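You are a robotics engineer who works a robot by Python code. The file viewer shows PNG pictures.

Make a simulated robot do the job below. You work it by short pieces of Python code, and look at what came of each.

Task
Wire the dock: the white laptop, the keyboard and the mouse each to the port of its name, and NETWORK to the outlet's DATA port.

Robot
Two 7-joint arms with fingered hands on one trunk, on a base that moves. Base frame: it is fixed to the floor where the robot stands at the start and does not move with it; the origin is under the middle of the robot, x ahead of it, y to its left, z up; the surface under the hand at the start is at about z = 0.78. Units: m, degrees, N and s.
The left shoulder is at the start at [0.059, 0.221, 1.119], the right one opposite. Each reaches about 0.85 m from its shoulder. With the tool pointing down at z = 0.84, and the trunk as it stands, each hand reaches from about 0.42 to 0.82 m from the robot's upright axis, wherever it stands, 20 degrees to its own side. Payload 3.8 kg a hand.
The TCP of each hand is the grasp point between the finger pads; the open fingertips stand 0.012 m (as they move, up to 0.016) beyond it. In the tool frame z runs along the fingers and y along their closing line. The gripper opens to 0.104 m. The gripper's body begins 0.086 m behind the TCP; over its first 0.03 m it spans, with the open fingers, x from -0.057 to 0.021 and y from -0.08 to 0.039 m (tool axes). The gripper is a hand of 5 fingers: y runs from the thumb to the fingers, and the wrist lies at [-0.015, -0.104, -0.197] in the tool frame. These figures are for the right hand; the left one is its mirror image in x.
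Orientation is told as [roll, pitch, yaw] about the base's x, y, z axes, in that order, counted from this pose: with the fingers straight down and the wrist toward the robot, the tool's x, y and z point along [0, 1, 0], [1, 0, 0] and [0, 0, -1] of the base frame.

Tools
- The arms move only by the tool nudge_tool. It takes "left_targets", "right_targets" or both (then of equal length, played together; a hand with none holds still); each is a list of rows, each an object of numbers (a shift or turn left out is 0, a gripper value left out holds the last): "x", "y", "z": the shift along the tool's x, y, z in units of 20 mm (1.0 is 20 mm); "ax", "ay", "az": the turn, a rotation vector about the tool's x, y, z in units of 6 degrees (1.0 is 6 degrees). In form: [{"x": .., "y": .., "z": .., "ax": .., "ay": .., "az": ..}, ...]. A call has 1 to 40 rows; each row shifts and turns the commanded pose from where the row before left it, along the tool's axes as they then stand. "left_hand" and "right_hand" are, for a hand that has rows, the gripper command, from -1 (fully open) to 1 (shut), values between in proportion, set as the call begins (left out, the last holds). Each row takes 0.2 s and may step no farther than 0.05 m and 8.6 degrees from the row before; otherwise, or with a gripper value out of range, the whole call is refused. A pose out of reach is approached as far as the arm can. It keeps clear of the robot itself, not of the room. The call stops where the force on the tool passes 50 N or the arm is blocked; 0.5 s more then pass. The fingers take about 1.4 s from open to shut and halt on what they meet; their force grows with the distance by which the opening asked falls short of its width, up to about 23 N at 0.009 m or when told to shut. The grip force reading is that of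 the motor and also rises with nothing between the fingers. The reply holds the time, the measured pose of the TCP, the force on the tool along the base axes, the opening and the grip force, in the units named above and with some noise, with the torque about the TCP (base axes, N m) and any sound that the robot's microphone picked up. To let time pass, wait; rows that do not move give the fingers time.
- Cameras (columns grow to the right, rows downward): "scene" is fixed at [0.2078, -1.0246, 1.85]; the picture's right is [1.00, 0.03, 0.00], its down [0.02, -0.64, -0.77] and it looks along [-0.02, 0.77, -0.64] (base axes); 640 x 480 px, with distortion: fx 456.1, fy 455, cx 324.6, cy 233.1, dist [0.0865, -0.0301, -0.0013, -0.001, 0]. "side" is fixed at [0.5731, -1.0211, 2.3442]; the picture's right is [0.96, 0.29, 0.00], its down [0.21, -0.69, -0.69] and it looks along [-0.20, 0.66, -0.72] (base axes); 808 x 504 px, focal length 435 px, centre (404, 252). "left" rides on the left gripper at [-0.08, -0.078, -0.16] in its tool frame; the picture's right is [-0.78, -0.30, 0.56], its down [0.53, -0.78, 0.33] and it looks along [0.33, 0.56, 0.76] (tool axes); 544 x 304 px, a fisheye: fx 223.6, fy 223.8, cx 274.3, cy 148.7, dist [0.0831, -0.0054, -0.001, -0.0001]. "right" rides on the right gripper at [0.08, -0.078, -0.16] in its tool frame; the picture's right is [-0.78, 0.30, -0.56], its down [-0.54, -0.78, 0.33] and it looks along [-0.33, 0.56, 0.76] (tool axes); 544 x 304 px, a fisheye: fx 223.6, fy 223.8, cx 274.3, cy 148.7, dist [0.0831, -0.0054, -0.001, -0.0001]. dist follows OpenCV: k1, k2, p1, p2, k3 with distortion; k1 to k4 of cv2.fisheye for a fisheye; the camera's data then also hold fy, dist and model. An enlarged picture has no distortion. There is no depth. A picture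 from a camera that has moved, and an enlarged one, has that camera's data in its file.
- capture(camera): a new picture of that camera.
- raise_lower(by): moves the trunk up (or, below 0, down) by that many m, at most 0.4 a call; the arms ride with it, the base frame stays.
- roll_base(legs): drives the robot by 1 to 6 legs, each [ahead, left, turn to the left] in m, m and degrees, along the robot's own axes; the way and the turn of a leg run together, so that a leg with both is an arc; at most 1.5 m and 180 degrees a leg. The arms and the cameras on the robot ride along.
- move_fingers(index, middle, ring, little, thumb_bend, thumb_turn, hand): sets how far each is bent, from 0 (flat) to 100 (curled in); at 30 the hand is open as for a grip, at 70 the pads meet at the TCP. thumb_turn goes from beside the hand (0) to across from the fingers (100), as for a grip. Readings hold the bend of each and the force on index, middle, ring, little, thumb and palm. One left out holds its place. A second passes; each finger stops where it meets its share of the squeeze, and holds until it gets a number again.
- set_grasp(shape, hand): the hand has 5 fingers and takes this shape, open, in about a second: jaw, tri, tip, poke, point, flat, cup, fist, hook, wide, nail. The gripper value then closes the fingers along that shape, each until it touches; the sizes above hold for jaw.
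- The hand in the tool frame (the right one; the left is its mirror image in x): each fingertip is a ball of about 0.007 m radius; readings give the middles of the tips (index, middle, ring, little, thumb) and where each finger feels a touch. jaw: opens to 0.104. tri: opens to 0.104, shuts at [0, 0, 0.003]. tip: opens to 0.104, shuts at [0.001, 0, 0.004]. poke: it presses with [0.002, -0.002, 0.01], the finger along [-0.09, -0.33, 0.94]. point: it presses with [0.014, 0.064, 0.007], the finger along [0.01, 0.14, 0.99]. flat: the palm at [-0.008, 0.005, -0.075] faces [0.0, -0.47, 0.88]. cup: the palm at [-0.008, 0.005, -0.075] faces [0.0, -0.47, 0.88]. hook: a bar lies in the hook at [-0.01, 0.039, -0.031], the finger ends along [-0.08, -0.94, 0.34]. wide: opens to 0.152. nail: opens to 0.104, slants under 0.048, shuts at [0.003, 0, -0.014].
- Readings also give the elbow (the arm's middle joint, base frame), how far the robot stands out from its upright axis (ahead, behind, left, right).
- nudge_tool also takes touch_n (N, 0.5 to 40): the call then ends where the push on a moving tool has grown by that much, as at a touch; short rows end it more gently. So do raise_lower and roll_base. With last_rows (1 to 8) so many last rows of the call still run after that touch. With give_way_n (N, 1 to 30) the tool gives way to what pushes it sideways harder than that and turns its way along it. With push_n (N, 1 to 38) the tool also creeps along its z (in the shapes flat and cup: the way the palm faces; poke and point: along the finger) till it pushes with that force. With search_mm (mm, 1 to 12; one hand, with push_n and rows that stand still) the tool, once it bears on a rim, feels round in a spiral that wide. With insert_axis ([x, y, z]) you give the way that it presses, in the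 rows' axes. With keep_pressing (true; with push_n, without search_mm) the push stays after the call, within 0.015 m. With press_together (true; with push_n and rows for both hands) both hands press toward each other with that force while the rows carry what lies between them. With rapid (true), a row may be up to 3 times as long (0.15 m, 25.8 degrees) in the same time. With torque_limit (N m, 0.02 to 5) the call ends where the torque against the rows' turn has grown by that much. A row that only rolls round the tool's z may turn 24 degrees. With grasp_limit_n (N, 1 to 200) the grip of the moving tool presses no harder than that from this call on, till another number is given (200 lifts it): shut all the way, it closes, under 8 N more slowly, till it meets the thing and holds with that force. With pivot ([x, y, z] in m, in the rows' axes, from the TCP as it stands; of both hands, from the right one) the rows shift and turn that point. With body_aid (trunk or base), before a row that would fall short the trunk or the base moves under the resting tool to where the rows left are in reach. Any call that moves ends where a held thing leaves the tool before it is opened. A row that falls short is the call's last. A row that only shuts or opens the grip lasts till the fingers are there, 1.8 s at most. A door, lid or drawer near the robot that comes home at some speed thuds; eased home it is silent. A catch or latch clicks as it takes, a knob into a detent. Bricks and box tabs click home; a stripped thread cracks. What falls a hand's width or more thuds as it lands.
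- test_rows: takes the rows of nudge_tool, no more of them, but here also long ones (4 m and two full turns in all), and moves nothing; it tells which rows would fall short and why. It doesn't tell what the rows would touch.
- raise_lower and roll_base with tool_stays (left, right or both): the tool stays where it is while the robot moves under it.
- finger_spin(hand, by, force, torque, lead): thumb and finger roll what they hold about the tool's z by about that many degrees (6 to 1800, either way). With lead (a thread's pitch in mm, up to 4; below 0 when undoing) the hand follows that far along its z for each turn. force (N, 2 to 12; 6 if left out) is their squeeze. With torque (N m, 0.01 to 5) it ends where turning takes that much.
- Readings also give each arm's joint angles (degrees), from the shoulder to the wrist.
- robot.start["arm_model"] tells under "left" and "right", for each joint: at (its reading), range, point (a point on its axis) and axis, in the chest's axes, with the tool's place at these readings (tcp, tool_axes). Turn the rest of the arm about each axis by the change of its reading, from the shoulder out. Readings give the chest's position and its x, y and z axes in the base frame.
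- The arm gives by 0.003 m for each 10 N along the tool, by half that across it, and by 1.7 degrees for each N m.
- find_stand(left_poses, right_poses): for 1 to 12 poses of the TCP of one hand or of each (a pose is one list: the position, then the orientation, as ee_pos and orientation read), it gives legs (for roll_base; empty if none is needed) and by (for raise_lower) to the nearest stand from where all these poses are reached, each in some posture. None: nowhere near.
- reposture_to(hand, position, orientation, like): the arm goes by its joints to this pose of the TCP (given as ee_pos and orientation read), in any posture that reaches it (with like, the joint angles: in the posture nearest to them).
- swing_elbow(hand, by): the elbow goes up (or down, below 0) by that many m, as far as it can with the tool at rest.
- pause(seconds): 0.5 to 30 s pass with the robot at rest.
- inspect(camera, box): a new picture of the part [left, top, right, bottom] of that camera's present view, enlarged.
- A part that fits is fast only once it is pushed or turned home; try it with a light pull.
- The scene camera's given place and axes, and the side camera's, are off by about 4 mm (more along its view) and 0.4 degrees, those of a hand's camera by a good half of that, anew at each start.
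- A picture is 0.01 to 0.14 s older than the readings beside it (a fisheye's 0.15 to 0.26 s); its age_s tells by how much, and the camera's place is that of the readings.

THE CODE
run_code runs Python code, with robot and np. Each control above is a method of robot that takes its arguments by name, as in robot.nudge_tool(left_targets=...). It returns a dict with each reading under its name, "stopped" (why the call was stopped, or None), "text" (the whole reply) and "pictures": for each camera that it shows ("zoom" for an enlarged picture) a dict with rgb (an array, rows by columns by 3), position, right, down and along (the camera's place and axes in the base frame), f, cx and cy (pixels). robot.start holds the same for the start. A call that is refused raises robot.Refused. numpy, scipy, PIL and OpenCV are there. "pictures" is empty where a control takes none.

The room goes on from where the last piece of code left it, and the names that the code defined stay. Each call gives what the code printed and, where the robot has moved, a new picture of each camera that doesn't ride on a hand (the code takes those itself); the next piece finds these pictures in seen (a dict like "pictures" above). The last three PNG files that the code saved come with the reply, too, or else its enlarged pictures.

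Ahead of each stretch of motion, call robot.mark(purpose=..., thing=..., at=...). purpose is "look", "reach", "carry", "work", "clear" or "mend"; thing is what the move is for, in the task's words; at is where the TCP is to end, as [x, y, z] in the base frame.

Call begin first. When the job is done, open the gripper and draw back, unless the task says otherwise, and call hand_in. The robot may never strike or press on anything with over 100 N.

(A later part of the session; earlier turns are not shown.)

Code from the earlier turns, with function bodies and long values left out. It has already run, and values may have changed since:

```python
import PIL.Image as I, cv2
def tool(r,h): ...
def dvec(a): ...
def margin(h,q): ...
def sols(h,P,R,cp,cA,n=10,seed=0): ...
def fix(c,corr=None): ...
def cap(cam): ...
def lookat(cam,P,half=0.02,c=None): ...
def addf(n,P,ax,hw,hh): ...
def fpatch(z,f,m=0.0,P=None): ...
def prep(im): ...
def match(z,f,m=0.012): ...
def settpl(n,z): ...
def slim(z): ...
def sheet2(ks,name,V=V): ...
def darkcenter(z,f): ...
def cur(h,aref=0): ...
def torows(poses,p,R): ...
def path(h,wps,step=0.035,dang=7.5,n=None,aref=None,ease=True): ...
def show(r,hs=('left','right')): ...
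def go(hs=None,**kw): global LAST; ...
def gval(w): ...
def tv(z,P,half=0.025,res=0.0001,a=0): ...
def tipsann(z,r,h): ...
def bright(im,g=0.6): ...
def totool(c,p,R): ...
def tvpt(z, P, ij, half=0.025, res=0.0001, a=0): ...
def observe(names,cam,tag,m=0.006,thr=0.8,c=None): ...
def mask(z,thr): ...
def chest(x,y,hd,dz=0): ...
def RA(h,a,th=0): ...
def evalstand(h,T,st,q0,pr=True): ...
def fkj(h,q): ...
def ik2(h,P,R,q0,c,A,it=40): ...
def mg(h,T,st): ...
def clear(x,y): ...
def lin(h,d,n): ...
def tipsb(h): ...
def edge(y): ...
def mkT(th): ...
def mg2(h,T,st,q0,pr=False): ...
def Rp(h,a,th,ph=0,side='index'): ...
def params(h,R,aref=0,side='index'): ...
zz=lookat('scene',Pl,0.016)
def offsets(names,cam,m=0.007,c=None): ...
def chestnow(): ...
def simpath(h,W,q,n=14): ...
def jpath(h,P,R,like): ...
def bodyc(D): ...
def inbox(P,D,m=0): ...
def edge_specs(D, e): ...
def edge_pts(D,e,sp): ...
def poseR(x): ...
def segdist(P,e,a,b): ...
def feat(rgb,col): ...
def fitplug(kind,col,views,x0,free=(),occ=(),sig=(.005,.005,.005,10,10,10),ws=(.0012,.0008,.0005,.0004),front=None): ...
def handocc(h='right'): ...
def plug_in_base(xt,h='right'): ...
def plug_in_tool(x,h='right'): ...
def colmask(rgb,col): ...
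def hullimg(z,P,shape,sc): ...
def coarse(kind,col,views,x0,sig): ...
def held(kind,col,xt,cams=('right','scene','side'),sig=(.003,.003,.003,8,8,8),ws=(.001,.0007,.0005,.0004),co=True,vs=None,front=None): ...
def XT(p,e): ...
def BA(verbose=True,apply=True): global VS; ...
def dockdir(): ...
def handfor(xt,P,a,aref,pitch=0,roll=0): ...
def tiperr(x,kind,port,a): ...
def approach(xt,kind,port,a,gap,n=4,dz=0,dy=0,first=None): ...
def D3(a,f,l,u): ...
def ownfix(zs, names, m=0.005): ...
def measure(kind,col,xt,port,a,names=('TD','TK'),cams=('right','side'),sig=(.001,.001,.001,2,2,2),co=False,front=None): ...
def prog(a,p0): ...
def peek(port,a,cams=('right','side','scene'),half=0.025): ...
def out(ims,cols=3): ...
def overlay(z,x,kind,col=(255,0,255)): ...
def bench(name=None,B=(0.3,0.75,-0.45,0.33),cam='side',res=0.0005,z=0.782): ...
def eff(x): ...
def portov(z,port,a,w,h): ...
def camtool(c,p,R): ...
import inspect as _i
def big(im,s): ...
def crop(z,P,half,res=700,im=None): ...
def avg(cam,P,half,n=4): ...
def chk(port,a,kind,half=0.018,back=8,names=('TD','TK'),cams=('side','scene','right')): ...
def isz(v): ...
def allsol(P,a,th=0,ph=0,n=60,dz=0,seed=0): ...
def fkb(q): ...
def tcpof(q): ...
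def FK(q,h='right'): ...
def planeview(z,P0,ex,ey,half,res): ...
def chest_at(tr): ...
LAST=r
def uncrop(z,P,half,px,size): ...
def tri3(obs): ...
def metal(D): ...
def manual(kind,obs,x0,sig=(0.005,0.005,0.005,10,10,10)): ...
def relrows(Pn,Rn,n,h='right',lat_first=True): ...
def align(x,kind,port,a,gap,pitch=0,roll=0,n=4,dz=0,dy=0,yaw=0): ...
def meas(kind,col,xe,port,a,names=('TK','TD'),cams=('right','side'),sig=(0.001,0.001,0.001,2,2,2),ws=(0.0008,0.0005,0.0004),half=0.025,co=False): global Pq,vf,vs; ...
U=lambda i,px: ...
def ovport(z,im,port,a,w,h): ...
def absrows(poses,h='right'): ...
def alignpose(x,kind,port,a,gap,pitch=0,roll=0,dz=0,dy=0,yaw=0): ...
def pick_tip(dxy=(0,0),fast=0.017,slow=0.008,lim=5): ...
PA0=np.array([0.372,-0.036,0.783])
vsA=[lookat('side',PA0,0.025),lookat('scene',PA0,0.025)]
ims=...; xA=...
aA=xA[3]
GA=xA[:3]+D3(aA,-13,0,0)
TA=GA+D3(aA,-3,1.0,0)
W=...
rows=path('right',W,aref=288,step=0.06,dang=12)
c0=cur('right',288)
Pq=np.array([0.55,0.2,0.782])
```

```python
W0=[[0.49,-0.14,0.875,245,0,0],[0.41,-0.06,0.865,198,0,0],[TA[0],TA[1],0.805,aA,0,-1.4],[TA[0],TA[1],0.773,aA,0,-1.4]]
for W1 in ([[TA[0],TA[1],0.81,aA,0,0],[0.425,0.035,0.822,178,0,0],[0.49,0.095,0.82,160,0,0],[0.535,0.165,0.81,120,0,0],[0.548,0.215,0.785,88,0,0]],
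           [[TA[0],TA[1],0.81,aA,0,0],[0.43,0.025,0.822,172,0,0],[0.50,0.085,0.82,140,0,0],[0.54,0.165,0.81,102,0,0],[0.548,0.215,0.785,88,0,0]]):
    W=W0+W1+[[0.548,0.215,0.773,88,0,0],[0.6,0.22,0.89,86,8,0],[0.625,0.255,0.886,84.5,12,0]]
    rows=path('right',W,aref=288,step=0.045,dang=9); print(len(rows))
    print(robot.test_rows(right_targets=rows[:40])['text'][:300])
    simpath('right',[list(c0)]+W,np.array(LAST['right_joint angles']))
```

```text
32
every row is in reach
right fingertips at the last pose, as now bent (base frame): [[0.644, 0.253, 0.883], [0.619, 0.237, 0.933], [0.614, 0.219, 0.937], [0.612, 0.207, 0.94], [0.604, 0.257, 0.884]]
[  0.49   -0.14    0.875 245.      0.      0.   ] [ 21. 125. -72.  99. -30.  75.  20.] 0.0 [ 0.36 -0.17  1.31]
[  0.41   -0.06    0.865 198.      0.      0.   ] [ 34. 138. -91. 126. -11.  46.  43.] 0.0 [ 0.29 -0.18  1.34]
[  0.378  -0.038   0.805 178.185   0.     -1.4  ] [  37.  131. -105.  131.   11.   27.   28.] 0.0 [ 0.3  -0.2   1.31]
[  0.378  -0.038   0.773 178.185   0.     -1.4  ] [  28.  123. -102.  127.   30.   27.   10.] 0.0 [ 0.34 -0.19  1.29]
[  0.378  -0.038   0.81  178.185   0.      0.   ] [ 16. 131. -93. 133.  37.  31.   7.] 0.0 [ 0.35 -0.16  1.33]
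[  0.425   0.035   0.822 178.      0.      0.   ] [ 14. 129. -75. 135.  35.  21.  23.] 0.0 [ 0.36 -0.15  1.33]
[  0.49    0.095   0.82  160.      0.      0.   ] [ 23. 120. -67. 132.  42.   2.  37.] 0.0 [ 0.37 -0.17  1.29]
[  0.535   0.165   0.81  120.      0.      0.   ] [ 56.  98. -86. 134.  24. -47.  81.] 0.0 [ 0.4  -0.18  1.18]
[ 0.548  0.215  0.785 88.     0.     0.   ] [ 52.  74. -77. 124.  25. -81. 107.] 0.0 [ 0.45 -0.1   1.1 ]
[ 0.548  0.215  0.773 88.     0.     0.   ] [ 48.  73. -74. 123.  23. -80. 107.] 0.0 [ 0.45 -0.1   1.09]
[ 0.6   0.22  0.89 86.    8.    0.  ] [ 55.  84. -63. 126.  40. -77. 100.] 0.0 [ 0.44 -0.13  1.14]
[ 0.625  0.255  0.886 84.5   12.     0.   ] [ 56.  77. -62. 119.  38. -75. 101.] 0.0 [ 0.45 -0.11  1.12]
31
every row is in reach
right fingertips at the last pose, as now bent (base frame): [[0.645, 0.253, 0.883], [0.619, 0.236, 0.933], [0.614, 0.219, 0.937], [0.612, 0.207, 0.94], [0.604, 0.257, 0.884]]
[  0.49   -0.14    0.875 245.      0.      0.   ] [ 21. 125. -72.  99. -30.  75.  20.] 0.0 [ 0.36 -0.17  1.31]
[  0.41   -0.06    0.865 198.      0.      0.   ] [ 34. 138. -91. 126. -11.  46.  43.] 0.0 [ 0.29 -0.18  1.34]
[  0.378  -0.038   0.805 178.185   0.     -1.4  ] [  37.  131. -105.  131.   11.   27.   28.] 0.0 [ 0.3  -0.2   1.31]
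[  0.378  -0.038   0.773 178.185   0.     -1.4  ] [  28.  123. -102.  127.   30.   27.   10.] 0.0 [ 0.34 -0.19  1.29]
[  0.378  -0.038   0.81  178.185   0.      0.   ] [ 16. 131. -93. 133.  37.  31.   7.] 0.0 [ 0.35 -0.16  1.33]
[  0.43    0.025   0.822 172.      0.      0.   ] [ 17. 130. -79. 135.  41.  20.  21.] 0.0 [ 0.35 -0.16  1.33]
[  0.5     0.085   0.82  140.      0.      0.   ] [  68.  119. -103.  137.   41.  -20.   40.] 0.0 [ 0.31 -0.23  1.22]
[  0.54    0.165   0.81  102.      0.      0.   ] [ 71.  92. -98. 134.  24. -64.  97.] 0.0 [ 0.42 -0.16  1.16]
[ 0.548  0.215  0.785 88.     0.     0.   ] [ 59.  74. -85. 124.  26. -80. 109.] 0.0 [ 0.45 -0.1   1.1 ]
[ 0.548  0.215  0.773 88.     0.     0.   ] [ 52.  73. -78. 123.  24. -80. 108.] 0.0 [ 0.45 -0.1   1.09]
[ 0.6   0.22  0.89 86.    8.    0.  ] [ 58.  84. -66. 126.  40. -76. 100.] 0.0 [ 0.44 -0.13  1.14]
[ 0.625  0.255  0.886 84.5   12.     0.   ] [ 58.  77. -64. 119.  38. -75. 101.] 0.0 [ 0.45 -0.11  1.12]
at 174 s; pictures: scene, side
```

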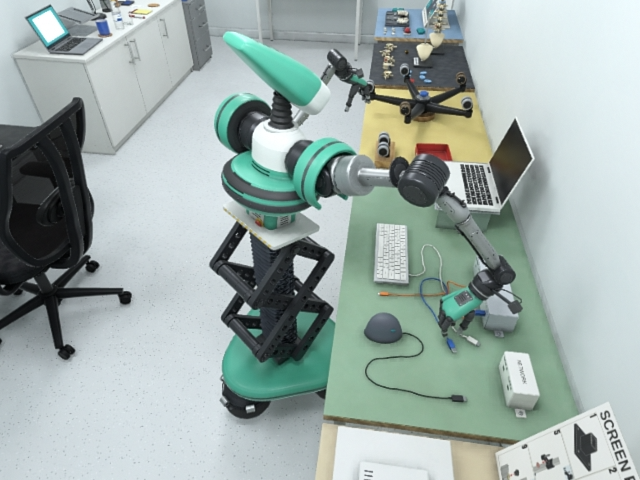

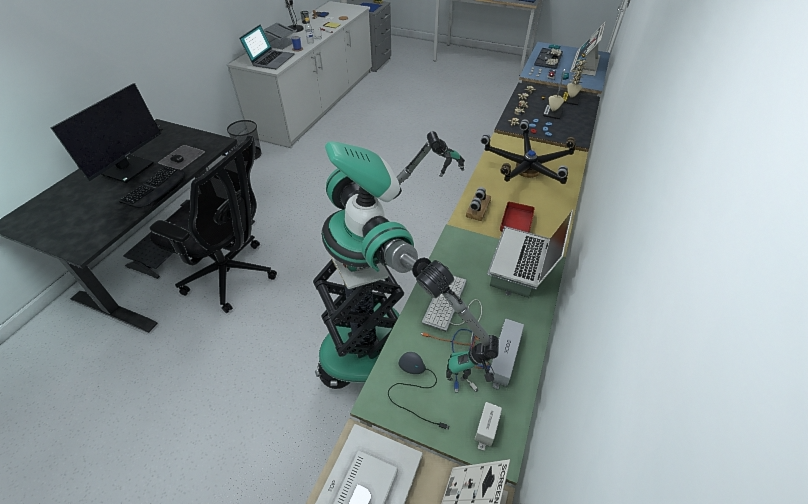

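```python
robot.mark(purpose="reach",thing="laptop lead's free plug",at=[TA[0],TA[1],0.773])
r=robot.set_grasp(shape='nail',hand='right'); LAST=r
W=[[0.49,-0.14,0.872,245,0,0],[0.41,-0.06,0.86,198,0,0],[TA[0],TA[1],0.802,aA,0,-1.4]]
r=go(right_targets=path('right',W,aref=288)+[{},{}],right_hand=gval(0.021))
tb=tipsb('right'); print(tb)
vsA=[lookat('right',GA,0.04),lookat('side',GA,0.04),lookat('scene',GA,0.04)]
xo,_,_=fitplug('C','orange',vsA[:1],xA,occ=handocc('right'),sig=(0.003,0.003,0.0002,3,0.5,0.5),ws=(0.002,0.0012,0.0006,0.0004))
print('own-camera offset',np.round((xo-xA)[:3]*1000,1))
Pt_,Rt_=tool(LAST,'right'); print('plug in tool',np.round(Rt_.T@(xo[:3]-Pt_)*1000,1))
out([bright(v['rgb']) for v in vsA],3)
```

```text
t 178.7 stopped: None
right [ 0.3782 -0.0369  0.8027] [178.4   0.1  -1.7] F [-0.1, 0.6, -0.2] T [-0.01, 0.02, -0.04] open 0.022 grip 0.0 ff [0.0, 0.0, 0.0, 0.0, 0.0, 0.0]
   q [30.7, 129.8, -102.3, 130.9, 20.7, 28.4, 19.6] tips [0.0032, 0.0171, -0.0147] [0.0019, -0.0191, -0.0149]
   left_mean force: [-0.19, 0.21, -0.28]
   right_mean force: [-0.27, -0.49, -0.55]
   right joints allow a turn about the tool's z of: [40.0, -160.0]
   robot x, y, heading: [0.0223, 0.1705, 43.2]
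   chest position: [0.0249, 0.1728, 1.1723]
[[ 0.3755 -0.0202  0.8179]
 [ 0.3758 -0.0564  0.817 ]]
plug [ 0.3621 -0.0353  0.7832] yaw,pitch,roll [178.1   0.3   0.5] sd [0.1  0.11 0.2 ] [0.3 0.5 0.5] n [64] med 0.19 {}
own-camera offset [-0.3  0.8 -0. ]
plug in tool [16.1  0.6 19.5]
at 179 s; pictures: scene, side, v077.png
```

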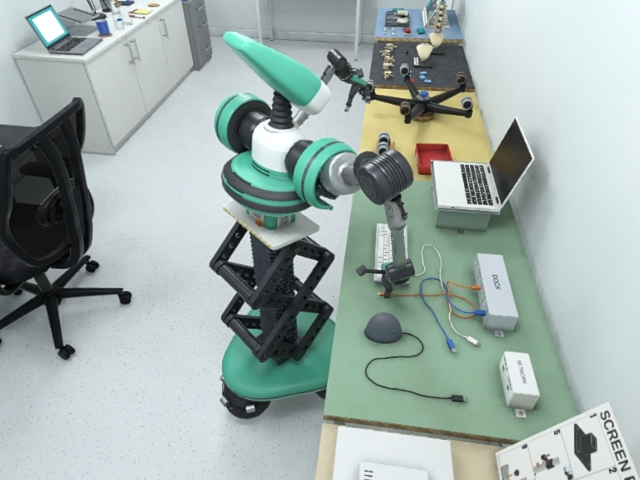

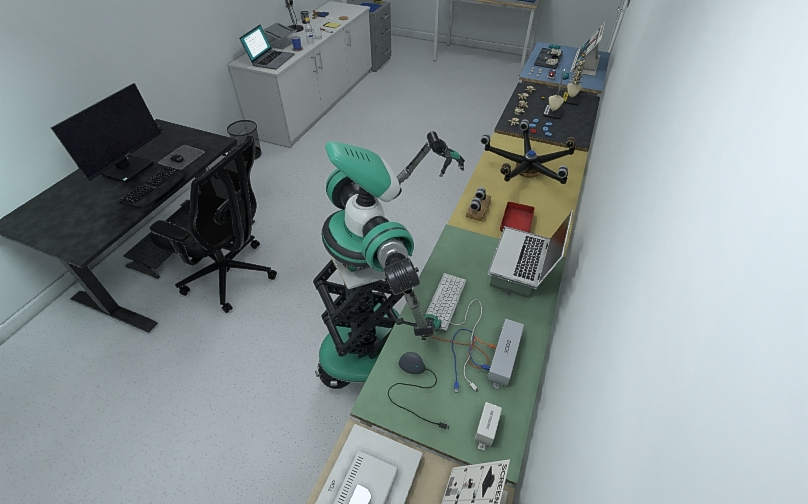

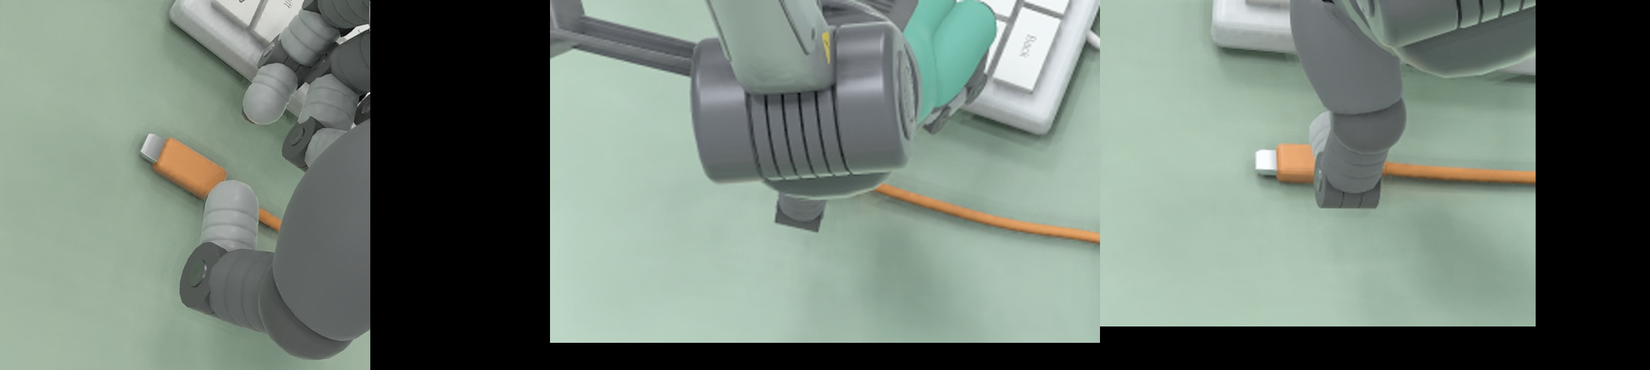

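```python
r=go(right_targets=lin('right',[0,0.0005,-0.025],5)+lin('right',[0,0,-0.007],7),touch_n=2.5)
zt_=LAST['right_ee_pos'][2]
if zt_<0.777:
    r=go(right_targets=[{}],right_hand=1,grasp_limit_n=5,push_n=3)
    robot.mark(purpose="carry",thing="laptop lead's free plug, toward the laptop",at=[0.547,0.212,0.776])
    r=go(right_targets=lin('right',[0,0,0.032],4)+[{}])
    xtC=XT([0.016,-0.001,-0.0095],[0,0,0])
    xC,xtC,_=held('C','orange',xtC,cams=('right','scene'),sig=(0.002,0.002,0.002,6,6,6))
```

```text
t 181.6 stopped: stopped in row 12 (right hand): the force on the tool changed by as much as was asked; the commanded pose now lies on the row's line, as far along as the tool got
right [ 0.3785 -0.0374  0.7735] [177.8   0.1  -1.5] F [-0.1, 0.3, 0.0] T [-0.04, 0.04, 0.01] open 0.022 grip 0.0 ff [0.0, 0.1, 0.0, 0.0, 1.2, 0.1]
   q [34.6, 123.9, -106.5, 127.3, 22.7, 25.7, 16.4] tips [0.0032, 0.0171, -0.0147] [0.0019, -0.0191, -0.0149]
   right_touch: [-, -, -, -, [0.0014, -0.0191, -0.0072]]
   right joints allow a turn about the tool's z of: [40.0, -180.0]
   robot x, y, heading: [0.0223, 0.1704, 43.2]
   chest position: [0.0248, 0.1728, 1.1723]
   stopped in row 12 (right hand): the force on the tool changed by as much as was asked; the commanded pose now lies on the row's line, as far along as the tool got
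t 183.5 stopped: None
right [ 0.3756 -0.0363  0.772 ] [178.    0.1  -1.6] F [-1.5, -1.4, 3.5] T [0.04, 0.02, 0.0] open 0.0096 grip 5.3 ff [7.5, 0.0, 0.0, 0.0, 5.8, 0.1]
   q [34.7, 123.7, -106.6, 127.2, 22.8, 25.9, 16.3] tips [0.0032, 0.0122, -0.0136] [0.0022, -0.0127, -0.0158]
   right_touch: [[0.0028, 0.0084, -0.0096], -, -, -, [0.0012, -0.0083, -0.0122]]
   right joints allow a turn about the tool's z of: [40.0, -180.0]
   robot x, y, heading: [0.0223, 0.1704, 43.2]
   chest position: [0.0243, 0.1735, 1.1733]
t 184.8 stopped: None
right [ 0.3777 -0.0367  0.804 ] [178.   -0.   -1.5] F [-0.1, -0.4, -0.4] T [0.01, 0.0, 0.01] open 0.0088 grip 4.8 ff [3.8, 0.1, 0.0, 0.0, 3.7, 0.0]
   q [30.7, 130.0, -102.3, 131.2, 21.3, 28.1, 19.3] tips [0.0033, 0.0106, -0.0144] [0.0022, -0.0127, -0.0158]
   right_touch: [[0.0017, 0.0047, -0.0112], -, -, -, [0.0025, -0.0065, -0.0133]]
   right joints allow a turn about the tool's z of: [40.0, -160.0]
   robot x, y, heading: [0.0223, 0.1705, 43.2]
   chest position: [0.0246, 0.1736, 1.1733]
plug [ 0.3602 -0.0381  0.8144] yaw,pitch,roll [178.3  -2.3   1.3] sd [0.18 0.23 0.37] [0.6 0.9 1.2] n [47, 22] med 0.44 {}
in tool [ 17.4054  -1.7603 -10.4695] [ 0.2 -2.3  2.8]
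at 185 s; pictures: scene, side, v078.png
```

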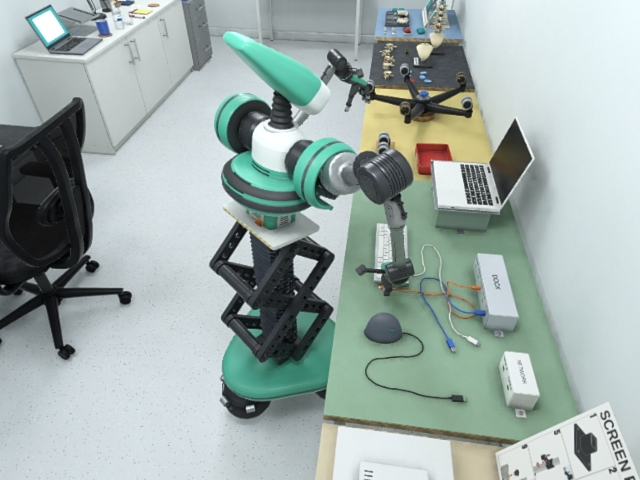

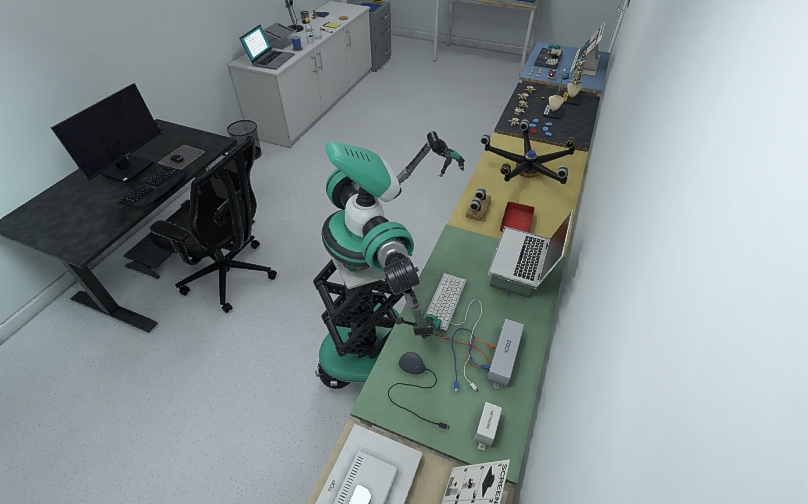

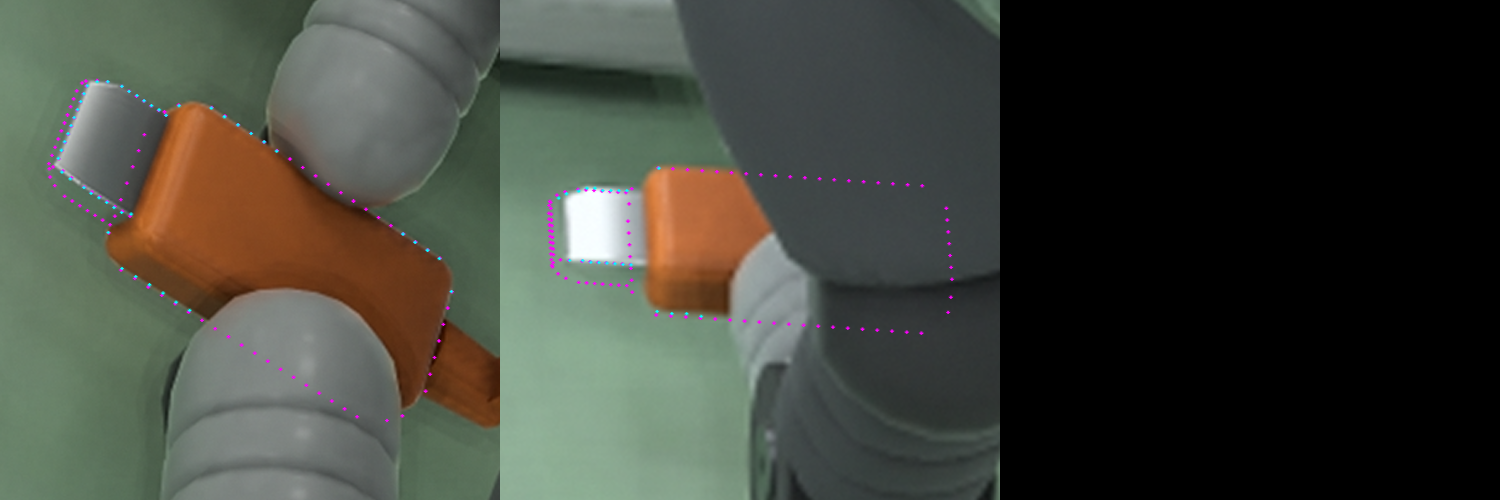

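```python
W=[[0.39,-0.02,0.818,178,0,-1.4],[0.43,0.028,0.824,172,0,-1.4],[0.50,0.088,0.82,140,0,-1.4],[0.54,0.165,0.808,102,0,-1.4],[0.549,0.222,0.795,89,0,-1.4]]
rows=path('right',W,aref=178,step=0.022,dang=6); print(len(rows))
r=go(right_targets=rows)
r=go(right_targets=path('right',[[0.549,0.211,0.783,89,0,-1.4]],aref=89,n=2)+[{},{}])
xC,xtC,vsC=held('C','orange',xtC,cams=('right','side','scene'),sig=(0.002,0.002,0.002,6,6,6))
out([bright(crop(fix(v),xC[:3],0.03,im=overlay(v,xC,'C'))) for v in vsC]+[bench(B=(0.42,0.70,-0.28,0.28),res=0.0006,cam='scene')],2)
```

```text
20
t 189.4 stopped: None
right [0.5479 0.2228 0.7952] [89.2  0.2 -1.4] F [0.1, -0.7, -1.3] T [0.02, 0.0, 0.03] open 0.0083 grip 4.7 ff [3.6, 0.1, 0.0, 0.0, 3.4, 0.0]
   q [84.4, 73.1, -110.9, 125.2, 28.2, -78.2, 114.1] tips [0.0033, 0.0106, -0.0144] [0.0022, -0.0127, -0.0158]
   right_touch: [[0.0022, 0.0053, -0.0113], -, -, -, [0.0031, -0.007, -0.0126]]
   right joints allow a turn about the tool's z of: [80.0, -60.0]
   robot x, y, heading: [0.0223, 0.1704, 43.2]
   chest position: [0.0247, 0.1734, 1.1733]
t 190.2 stopped: None
right [0.5501 0.2106 0.7828] [88.8 -0.3 -1.4] F [0.3, 0.3, 0.3] T [-0.07, 0.01, 0.01] open 0.0083 grip 4.9 ff [3.5, 0.1, 0.1, 0.1, 3.4, 0.1]
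   q [82.8, 74.0, -111.7, 124.4, 26.3, -76.9, 114.7] tips [0.0033, 0.0106, -0.0144] [0.0022, -0.0127, -0.0158]
   left_mean force: [-0.05, 0.34, -0.32]
   right_mean force: [0.35, 0.39, -0.24]
   right_touch: [[0.0029, 0.0048, -0.0125], -, -, -, [0.0038, -0.0064, -0.013]]
   right joints allow a turn about the tool's z of: [80.0, -60.0]
   robot x, y, heading: [0.0223, 0.1705, 43.2]
   chest position: [0.0247, 0.1736, 1.1733]
plug [0.5533 0.2245 0.7876] yaw,pitch,roll [75.1 20.1 -8.5] sd [0.54 0.41 0.97] [1.7 2.5 2.3] n [35, 10] med 0.44 {}
in tool [13.9183  3.0227 -4.7799] [-13.1  20.1  -7. ]
at 190 s; pictures: scene, side, v079.png, v080.png
```

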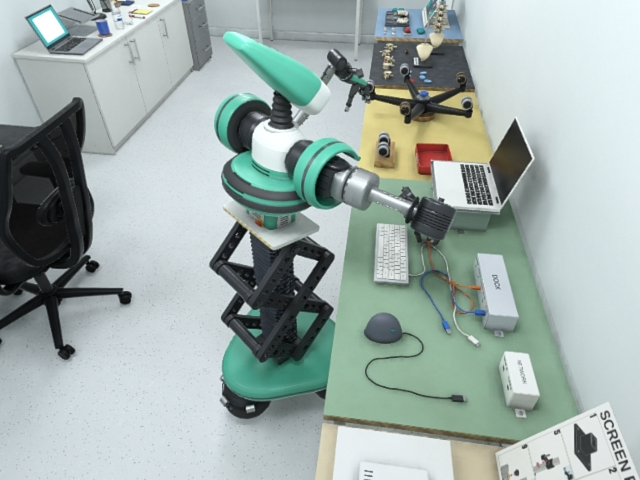

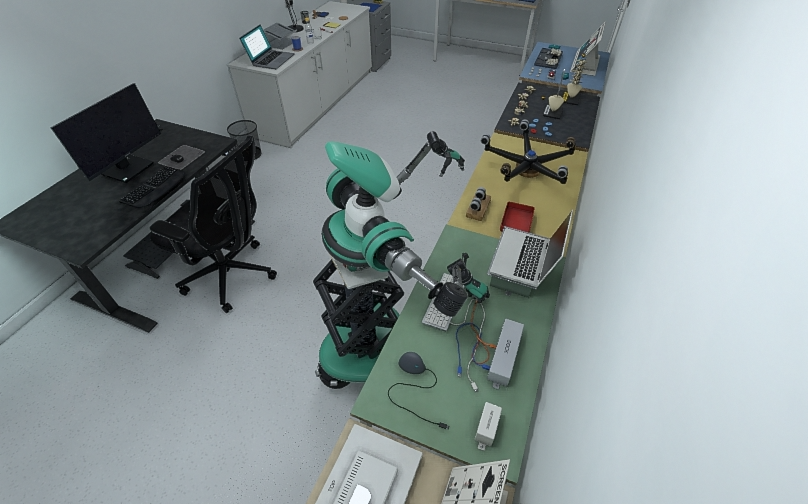

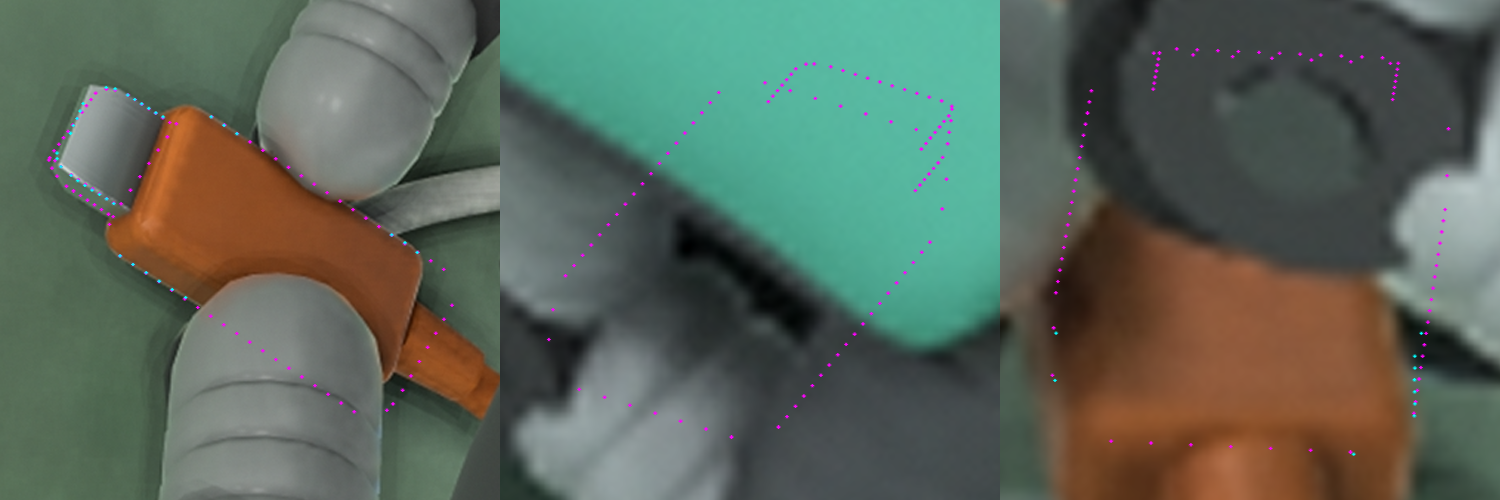

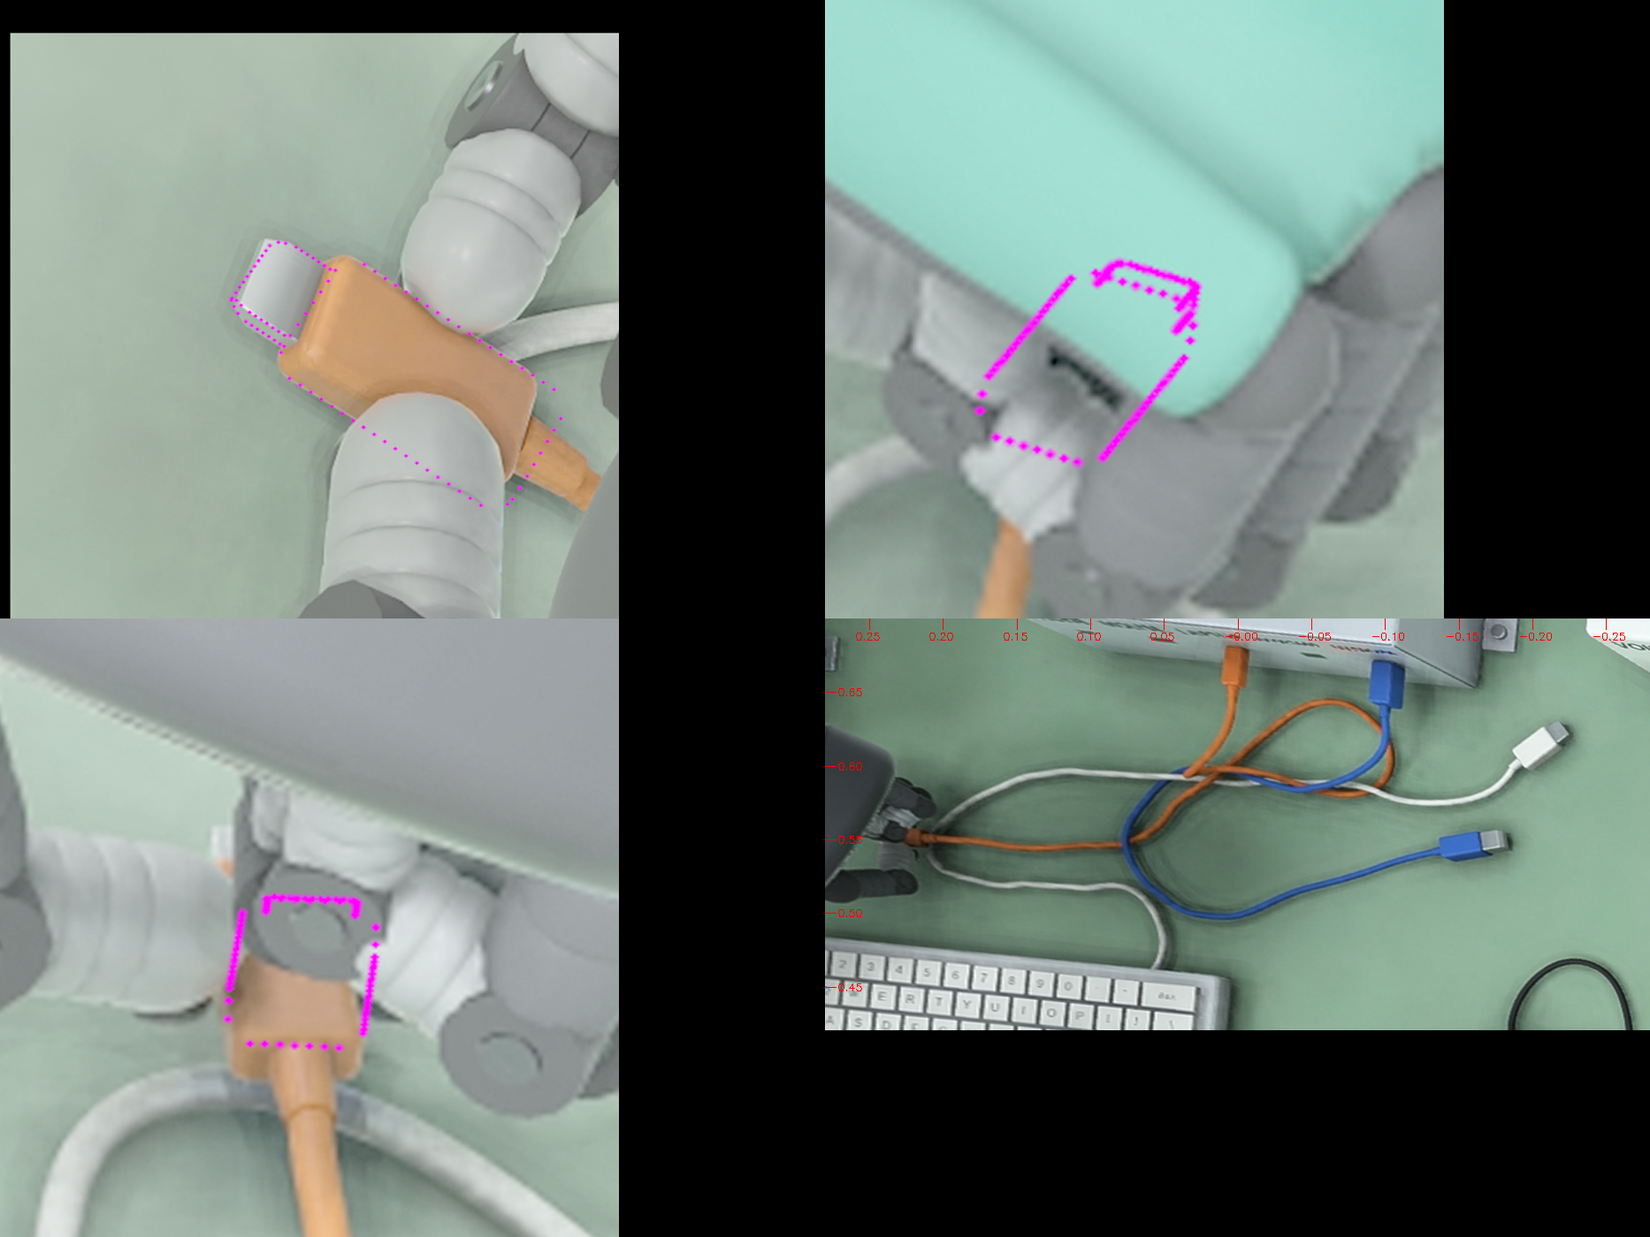

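```python
xt0=XT([0.0168,-0.0016,-0.0105],[0,-2,2]); x0=plug_in_base(xt0)
xC,_,ims=fitplug('C','orange',[vsC[0]],x0,occ=handocc('right'),sig=(0.002,0.002,0.0005,3,2,2),ws=(0.0015,0.0008,0.0005,0.0004))
Pq=np.array([0.548,0.21,0.782])
zo=lookat('right',Pq,0.04); zc=lookat('scene',Pq,0.03)
def tvg(z,P,half=0.03,res=0.0001):
    im=bright(tv(z,P,half,res)).copy(); n=im.shape[0]
    for k in range(-int(half*100),int(half*100)+1):
        p=int(round(n/2+k*0.01/res)); cv2.line(im,(p,0),(p,n),(255,0,0),1); cv2.line(im,(0,p),(n,p),(255,0,0),1)
        cv2.putText(im,'%.3f'%(P[1]-k*0.01),(p+2,12),0,0.4,(255,255,0),1); cv2.putText(im,'%.3f'%(P[0]-k*0.01),(2,p-2),0,0.4,(255,255,0),1)
    return im
out([bright(ims[0]),tvg(zo,Pq),tvg(zc,Pq)],3)
```

```text
plug [0.5502 0.2274 0.7931] yaw,pitch,roll [89.7 -2.4 -0.2] sd [0.27 0.22 0.48] [0.6 0.9 1.3] n [42] med 0.37 {}
at 190 s; pictures: v081.png
```

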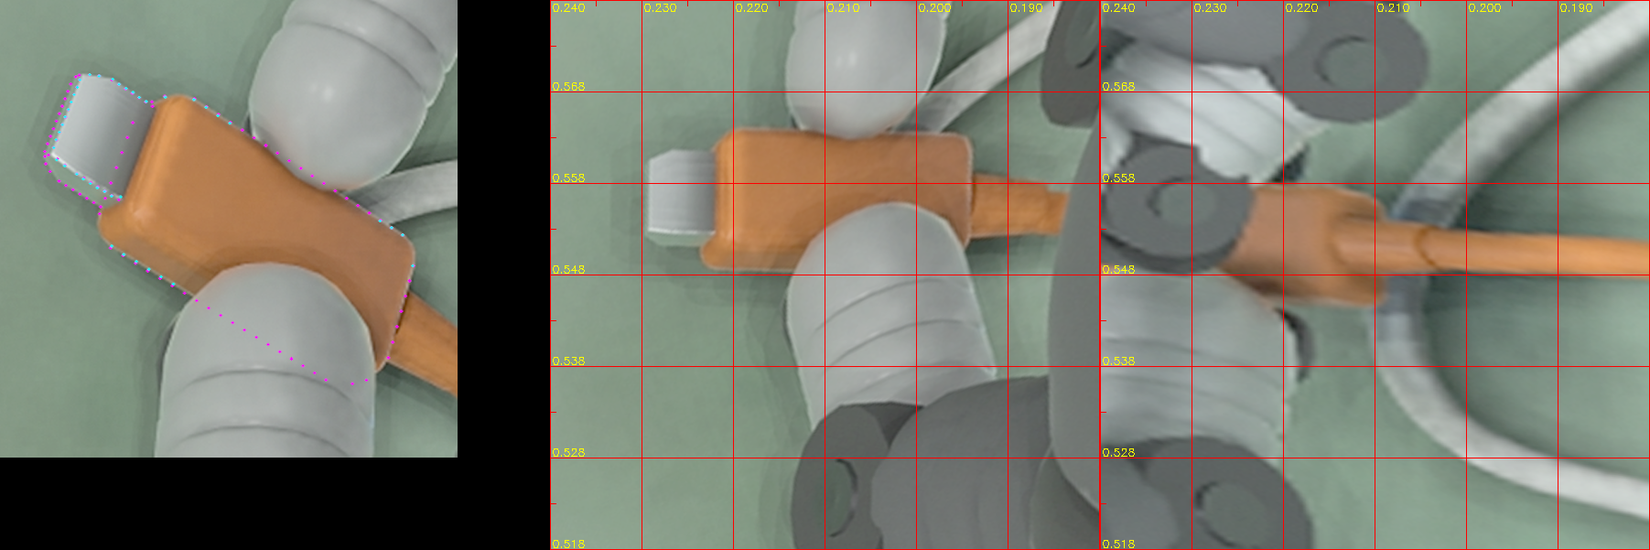

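```python
robot.mark(purpose="work",thing="laptop lead's free plug: seat it between the pads",at=[0.5455,0.213,0.773])
rows=lin('right',[-0.0045,0.0022,-0.004],2)+lin('right',[0,0,-0.008],8)
r=go(right_targets=rows,right_hand=1,grasp_limit_n=2,touch_n=5)
zo=lookat('right',Pq,0.03); zc=lookat('scene',Pq,0.03)
x0=plug_in_base(XT([0.0168,-0.0016,-0.0105],[0,8,0]))
xC,_,ims=fitplug('C','orange',[zo],x0,occ=handocc('right'),sig=(0.002,0.002,0.001,3,5,3),ws=(0.0015,0.0008,0.0005,0.0004))
out([bright(ims[0]),bright(crop(fix(zo),Pq+[0,0.005,0.004],0.025)),bright(crop(fix(zc),Pq+[0,0.005,0.004],0.025))],3)
```

```text
t 192.9 stopped: stopped in row 10 (right hand): the force on the tool changed by as much as was asked; the commanded pose now lies on the row's line, as far along as the tool got
right [0.5443 0.2135 0.7716] [89.  -0.4 -1.3] F [-1.5, -0.7, 1.6] T [0.01, 0.01, -0.04] open 0.0087 grip 1.8 ff [2.5, 0.0, 0.1, 0.1, 3.4, 0.1]
   q [81.4, 72.5, -111.9, 123.8, 25.3, -77.0, 116.3] tips [0.0028, 0.0102, -0.0142] [0.002, -0.0136, -0.0142]
   right_touch: [[0.0031, 0.0053, -0.0137], -, -, -, [0.0015, -0.0087, -0.0138]]
   right joints allow a turn about the tool's z of: [80.0, -60.0]
   robot x, y, heading: [0.0223, 0.1704, 43.2]
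   chest position: [0.0245, 0.1736, 1.1733]
   stopped in row 10 (right hand): the force on the tool changed by as much as was asked; the commanded pose now lies on the row's line, as far along as the tool got
plug [0.5442 0.2303 0.7819] yaw,pitch,roll [88.6  7.7 -0.7] sd [0.5  1.99 0.92] [2.  3.6 1.9] n [24] med 0.29 {}
at 194 s; pictures: scene, side, v082.png
```

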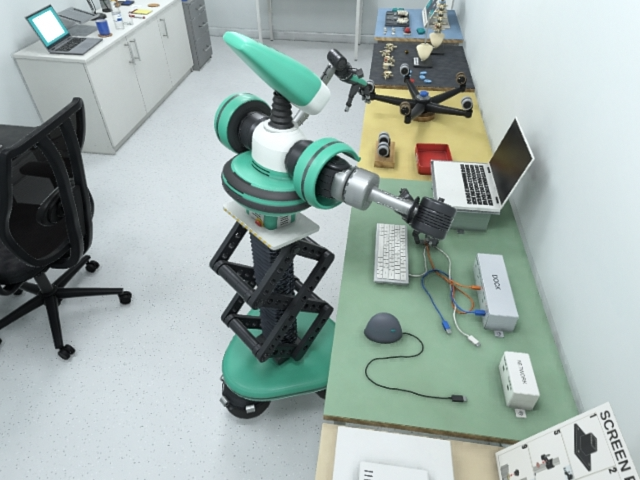

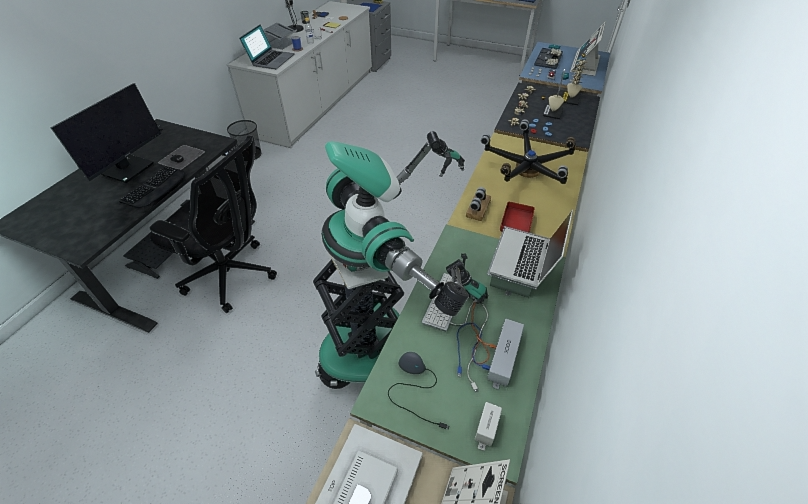

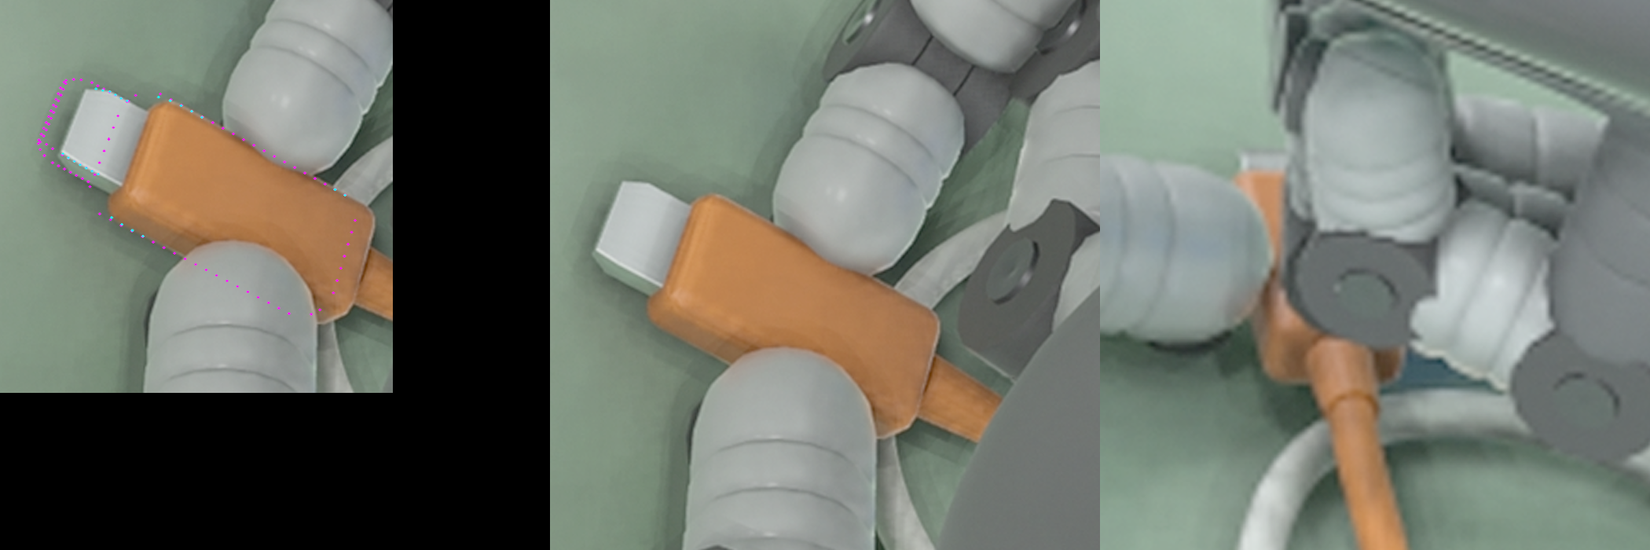

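```python
r=go(right_targets=[{}],right_hand=1,grasp_limit_n=5)
robot.mark(purpose="carry",thing="laptop lead's plug to the laptop's port",at=[0.622,0.235,0.886])
r=go(right_targets=path('right',[[0.546,0.214,0.80,89,0,-1.4],[0.575,0.218,0.86,87,5,-1.4]],aref=89,step=0.02)+[{},{}])
x0=plug_in_base(XT([0.0155,-0.0016,-0.0115],[0,10,0]))
Pq=x0[:3]; vs=[lookat(c,Pq,0.025) for c in ('right','side','scene')]; vf=[fix(v) for v in vs]
xC,_,ims=fitplug('C','orange',vs[:1],x0,occ=handocc('right'),sig=(0.002,0.002,0.001,3,5,3),ws=(0.002,0.0012,0.0008,0.0005,0.0004))
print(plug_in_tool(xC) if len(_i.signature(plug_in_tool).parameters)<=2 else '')
out([bright(crop(vf[i],Pq,0.025,im=overlay(vs[i],xC,'C'))) for i in range(3)],3)
```

```text
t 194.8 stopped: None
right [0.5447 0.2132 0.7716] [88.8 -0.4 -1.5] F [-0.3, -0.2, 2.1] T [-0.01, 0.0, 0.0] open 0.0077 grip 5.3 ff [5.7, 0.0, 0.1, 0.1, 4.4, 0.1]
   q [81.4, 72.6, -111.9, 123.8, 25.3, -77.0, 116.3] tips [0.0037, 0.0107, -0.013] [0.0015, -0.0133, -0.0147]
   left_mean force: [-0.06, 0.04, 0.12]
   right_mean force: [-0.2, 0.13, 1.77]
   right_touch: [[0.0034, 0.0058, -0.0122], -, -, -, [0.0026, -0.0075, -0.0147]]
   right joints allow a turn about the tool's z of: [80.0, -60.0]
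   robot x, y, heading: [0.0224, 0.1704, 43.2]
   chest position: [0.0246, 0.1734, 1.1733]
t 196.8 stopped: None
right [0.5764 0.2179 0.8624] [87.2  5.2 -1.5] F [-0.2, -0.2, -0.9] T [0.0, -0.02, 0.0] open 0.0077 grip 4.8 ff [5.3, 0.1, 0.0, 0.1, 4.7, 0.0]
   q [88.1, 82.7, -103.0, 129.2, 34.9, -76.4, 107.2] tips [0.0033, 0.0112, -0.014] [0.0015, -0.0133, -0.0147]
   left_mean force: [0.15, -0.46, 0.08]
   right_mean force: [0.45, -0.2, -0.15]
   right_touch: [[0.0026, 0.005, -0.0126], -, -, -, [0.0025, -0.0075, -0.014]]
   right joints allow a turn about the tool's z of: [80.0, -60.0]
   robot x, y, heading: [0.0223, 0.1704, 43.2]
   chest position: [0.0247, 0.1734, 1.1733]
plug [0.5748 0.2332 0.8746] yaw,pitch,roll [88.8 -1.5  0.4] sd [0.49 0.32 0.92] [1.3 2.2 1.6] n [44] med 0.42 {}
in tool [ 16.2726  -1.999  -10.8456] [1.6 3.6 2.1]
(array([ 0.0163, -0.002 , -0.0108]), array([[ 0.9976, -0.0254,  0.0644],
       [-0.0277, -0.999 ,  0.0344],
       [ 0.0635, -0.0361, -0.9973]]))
at 197 s; pictures: scene, side, v083.png
```

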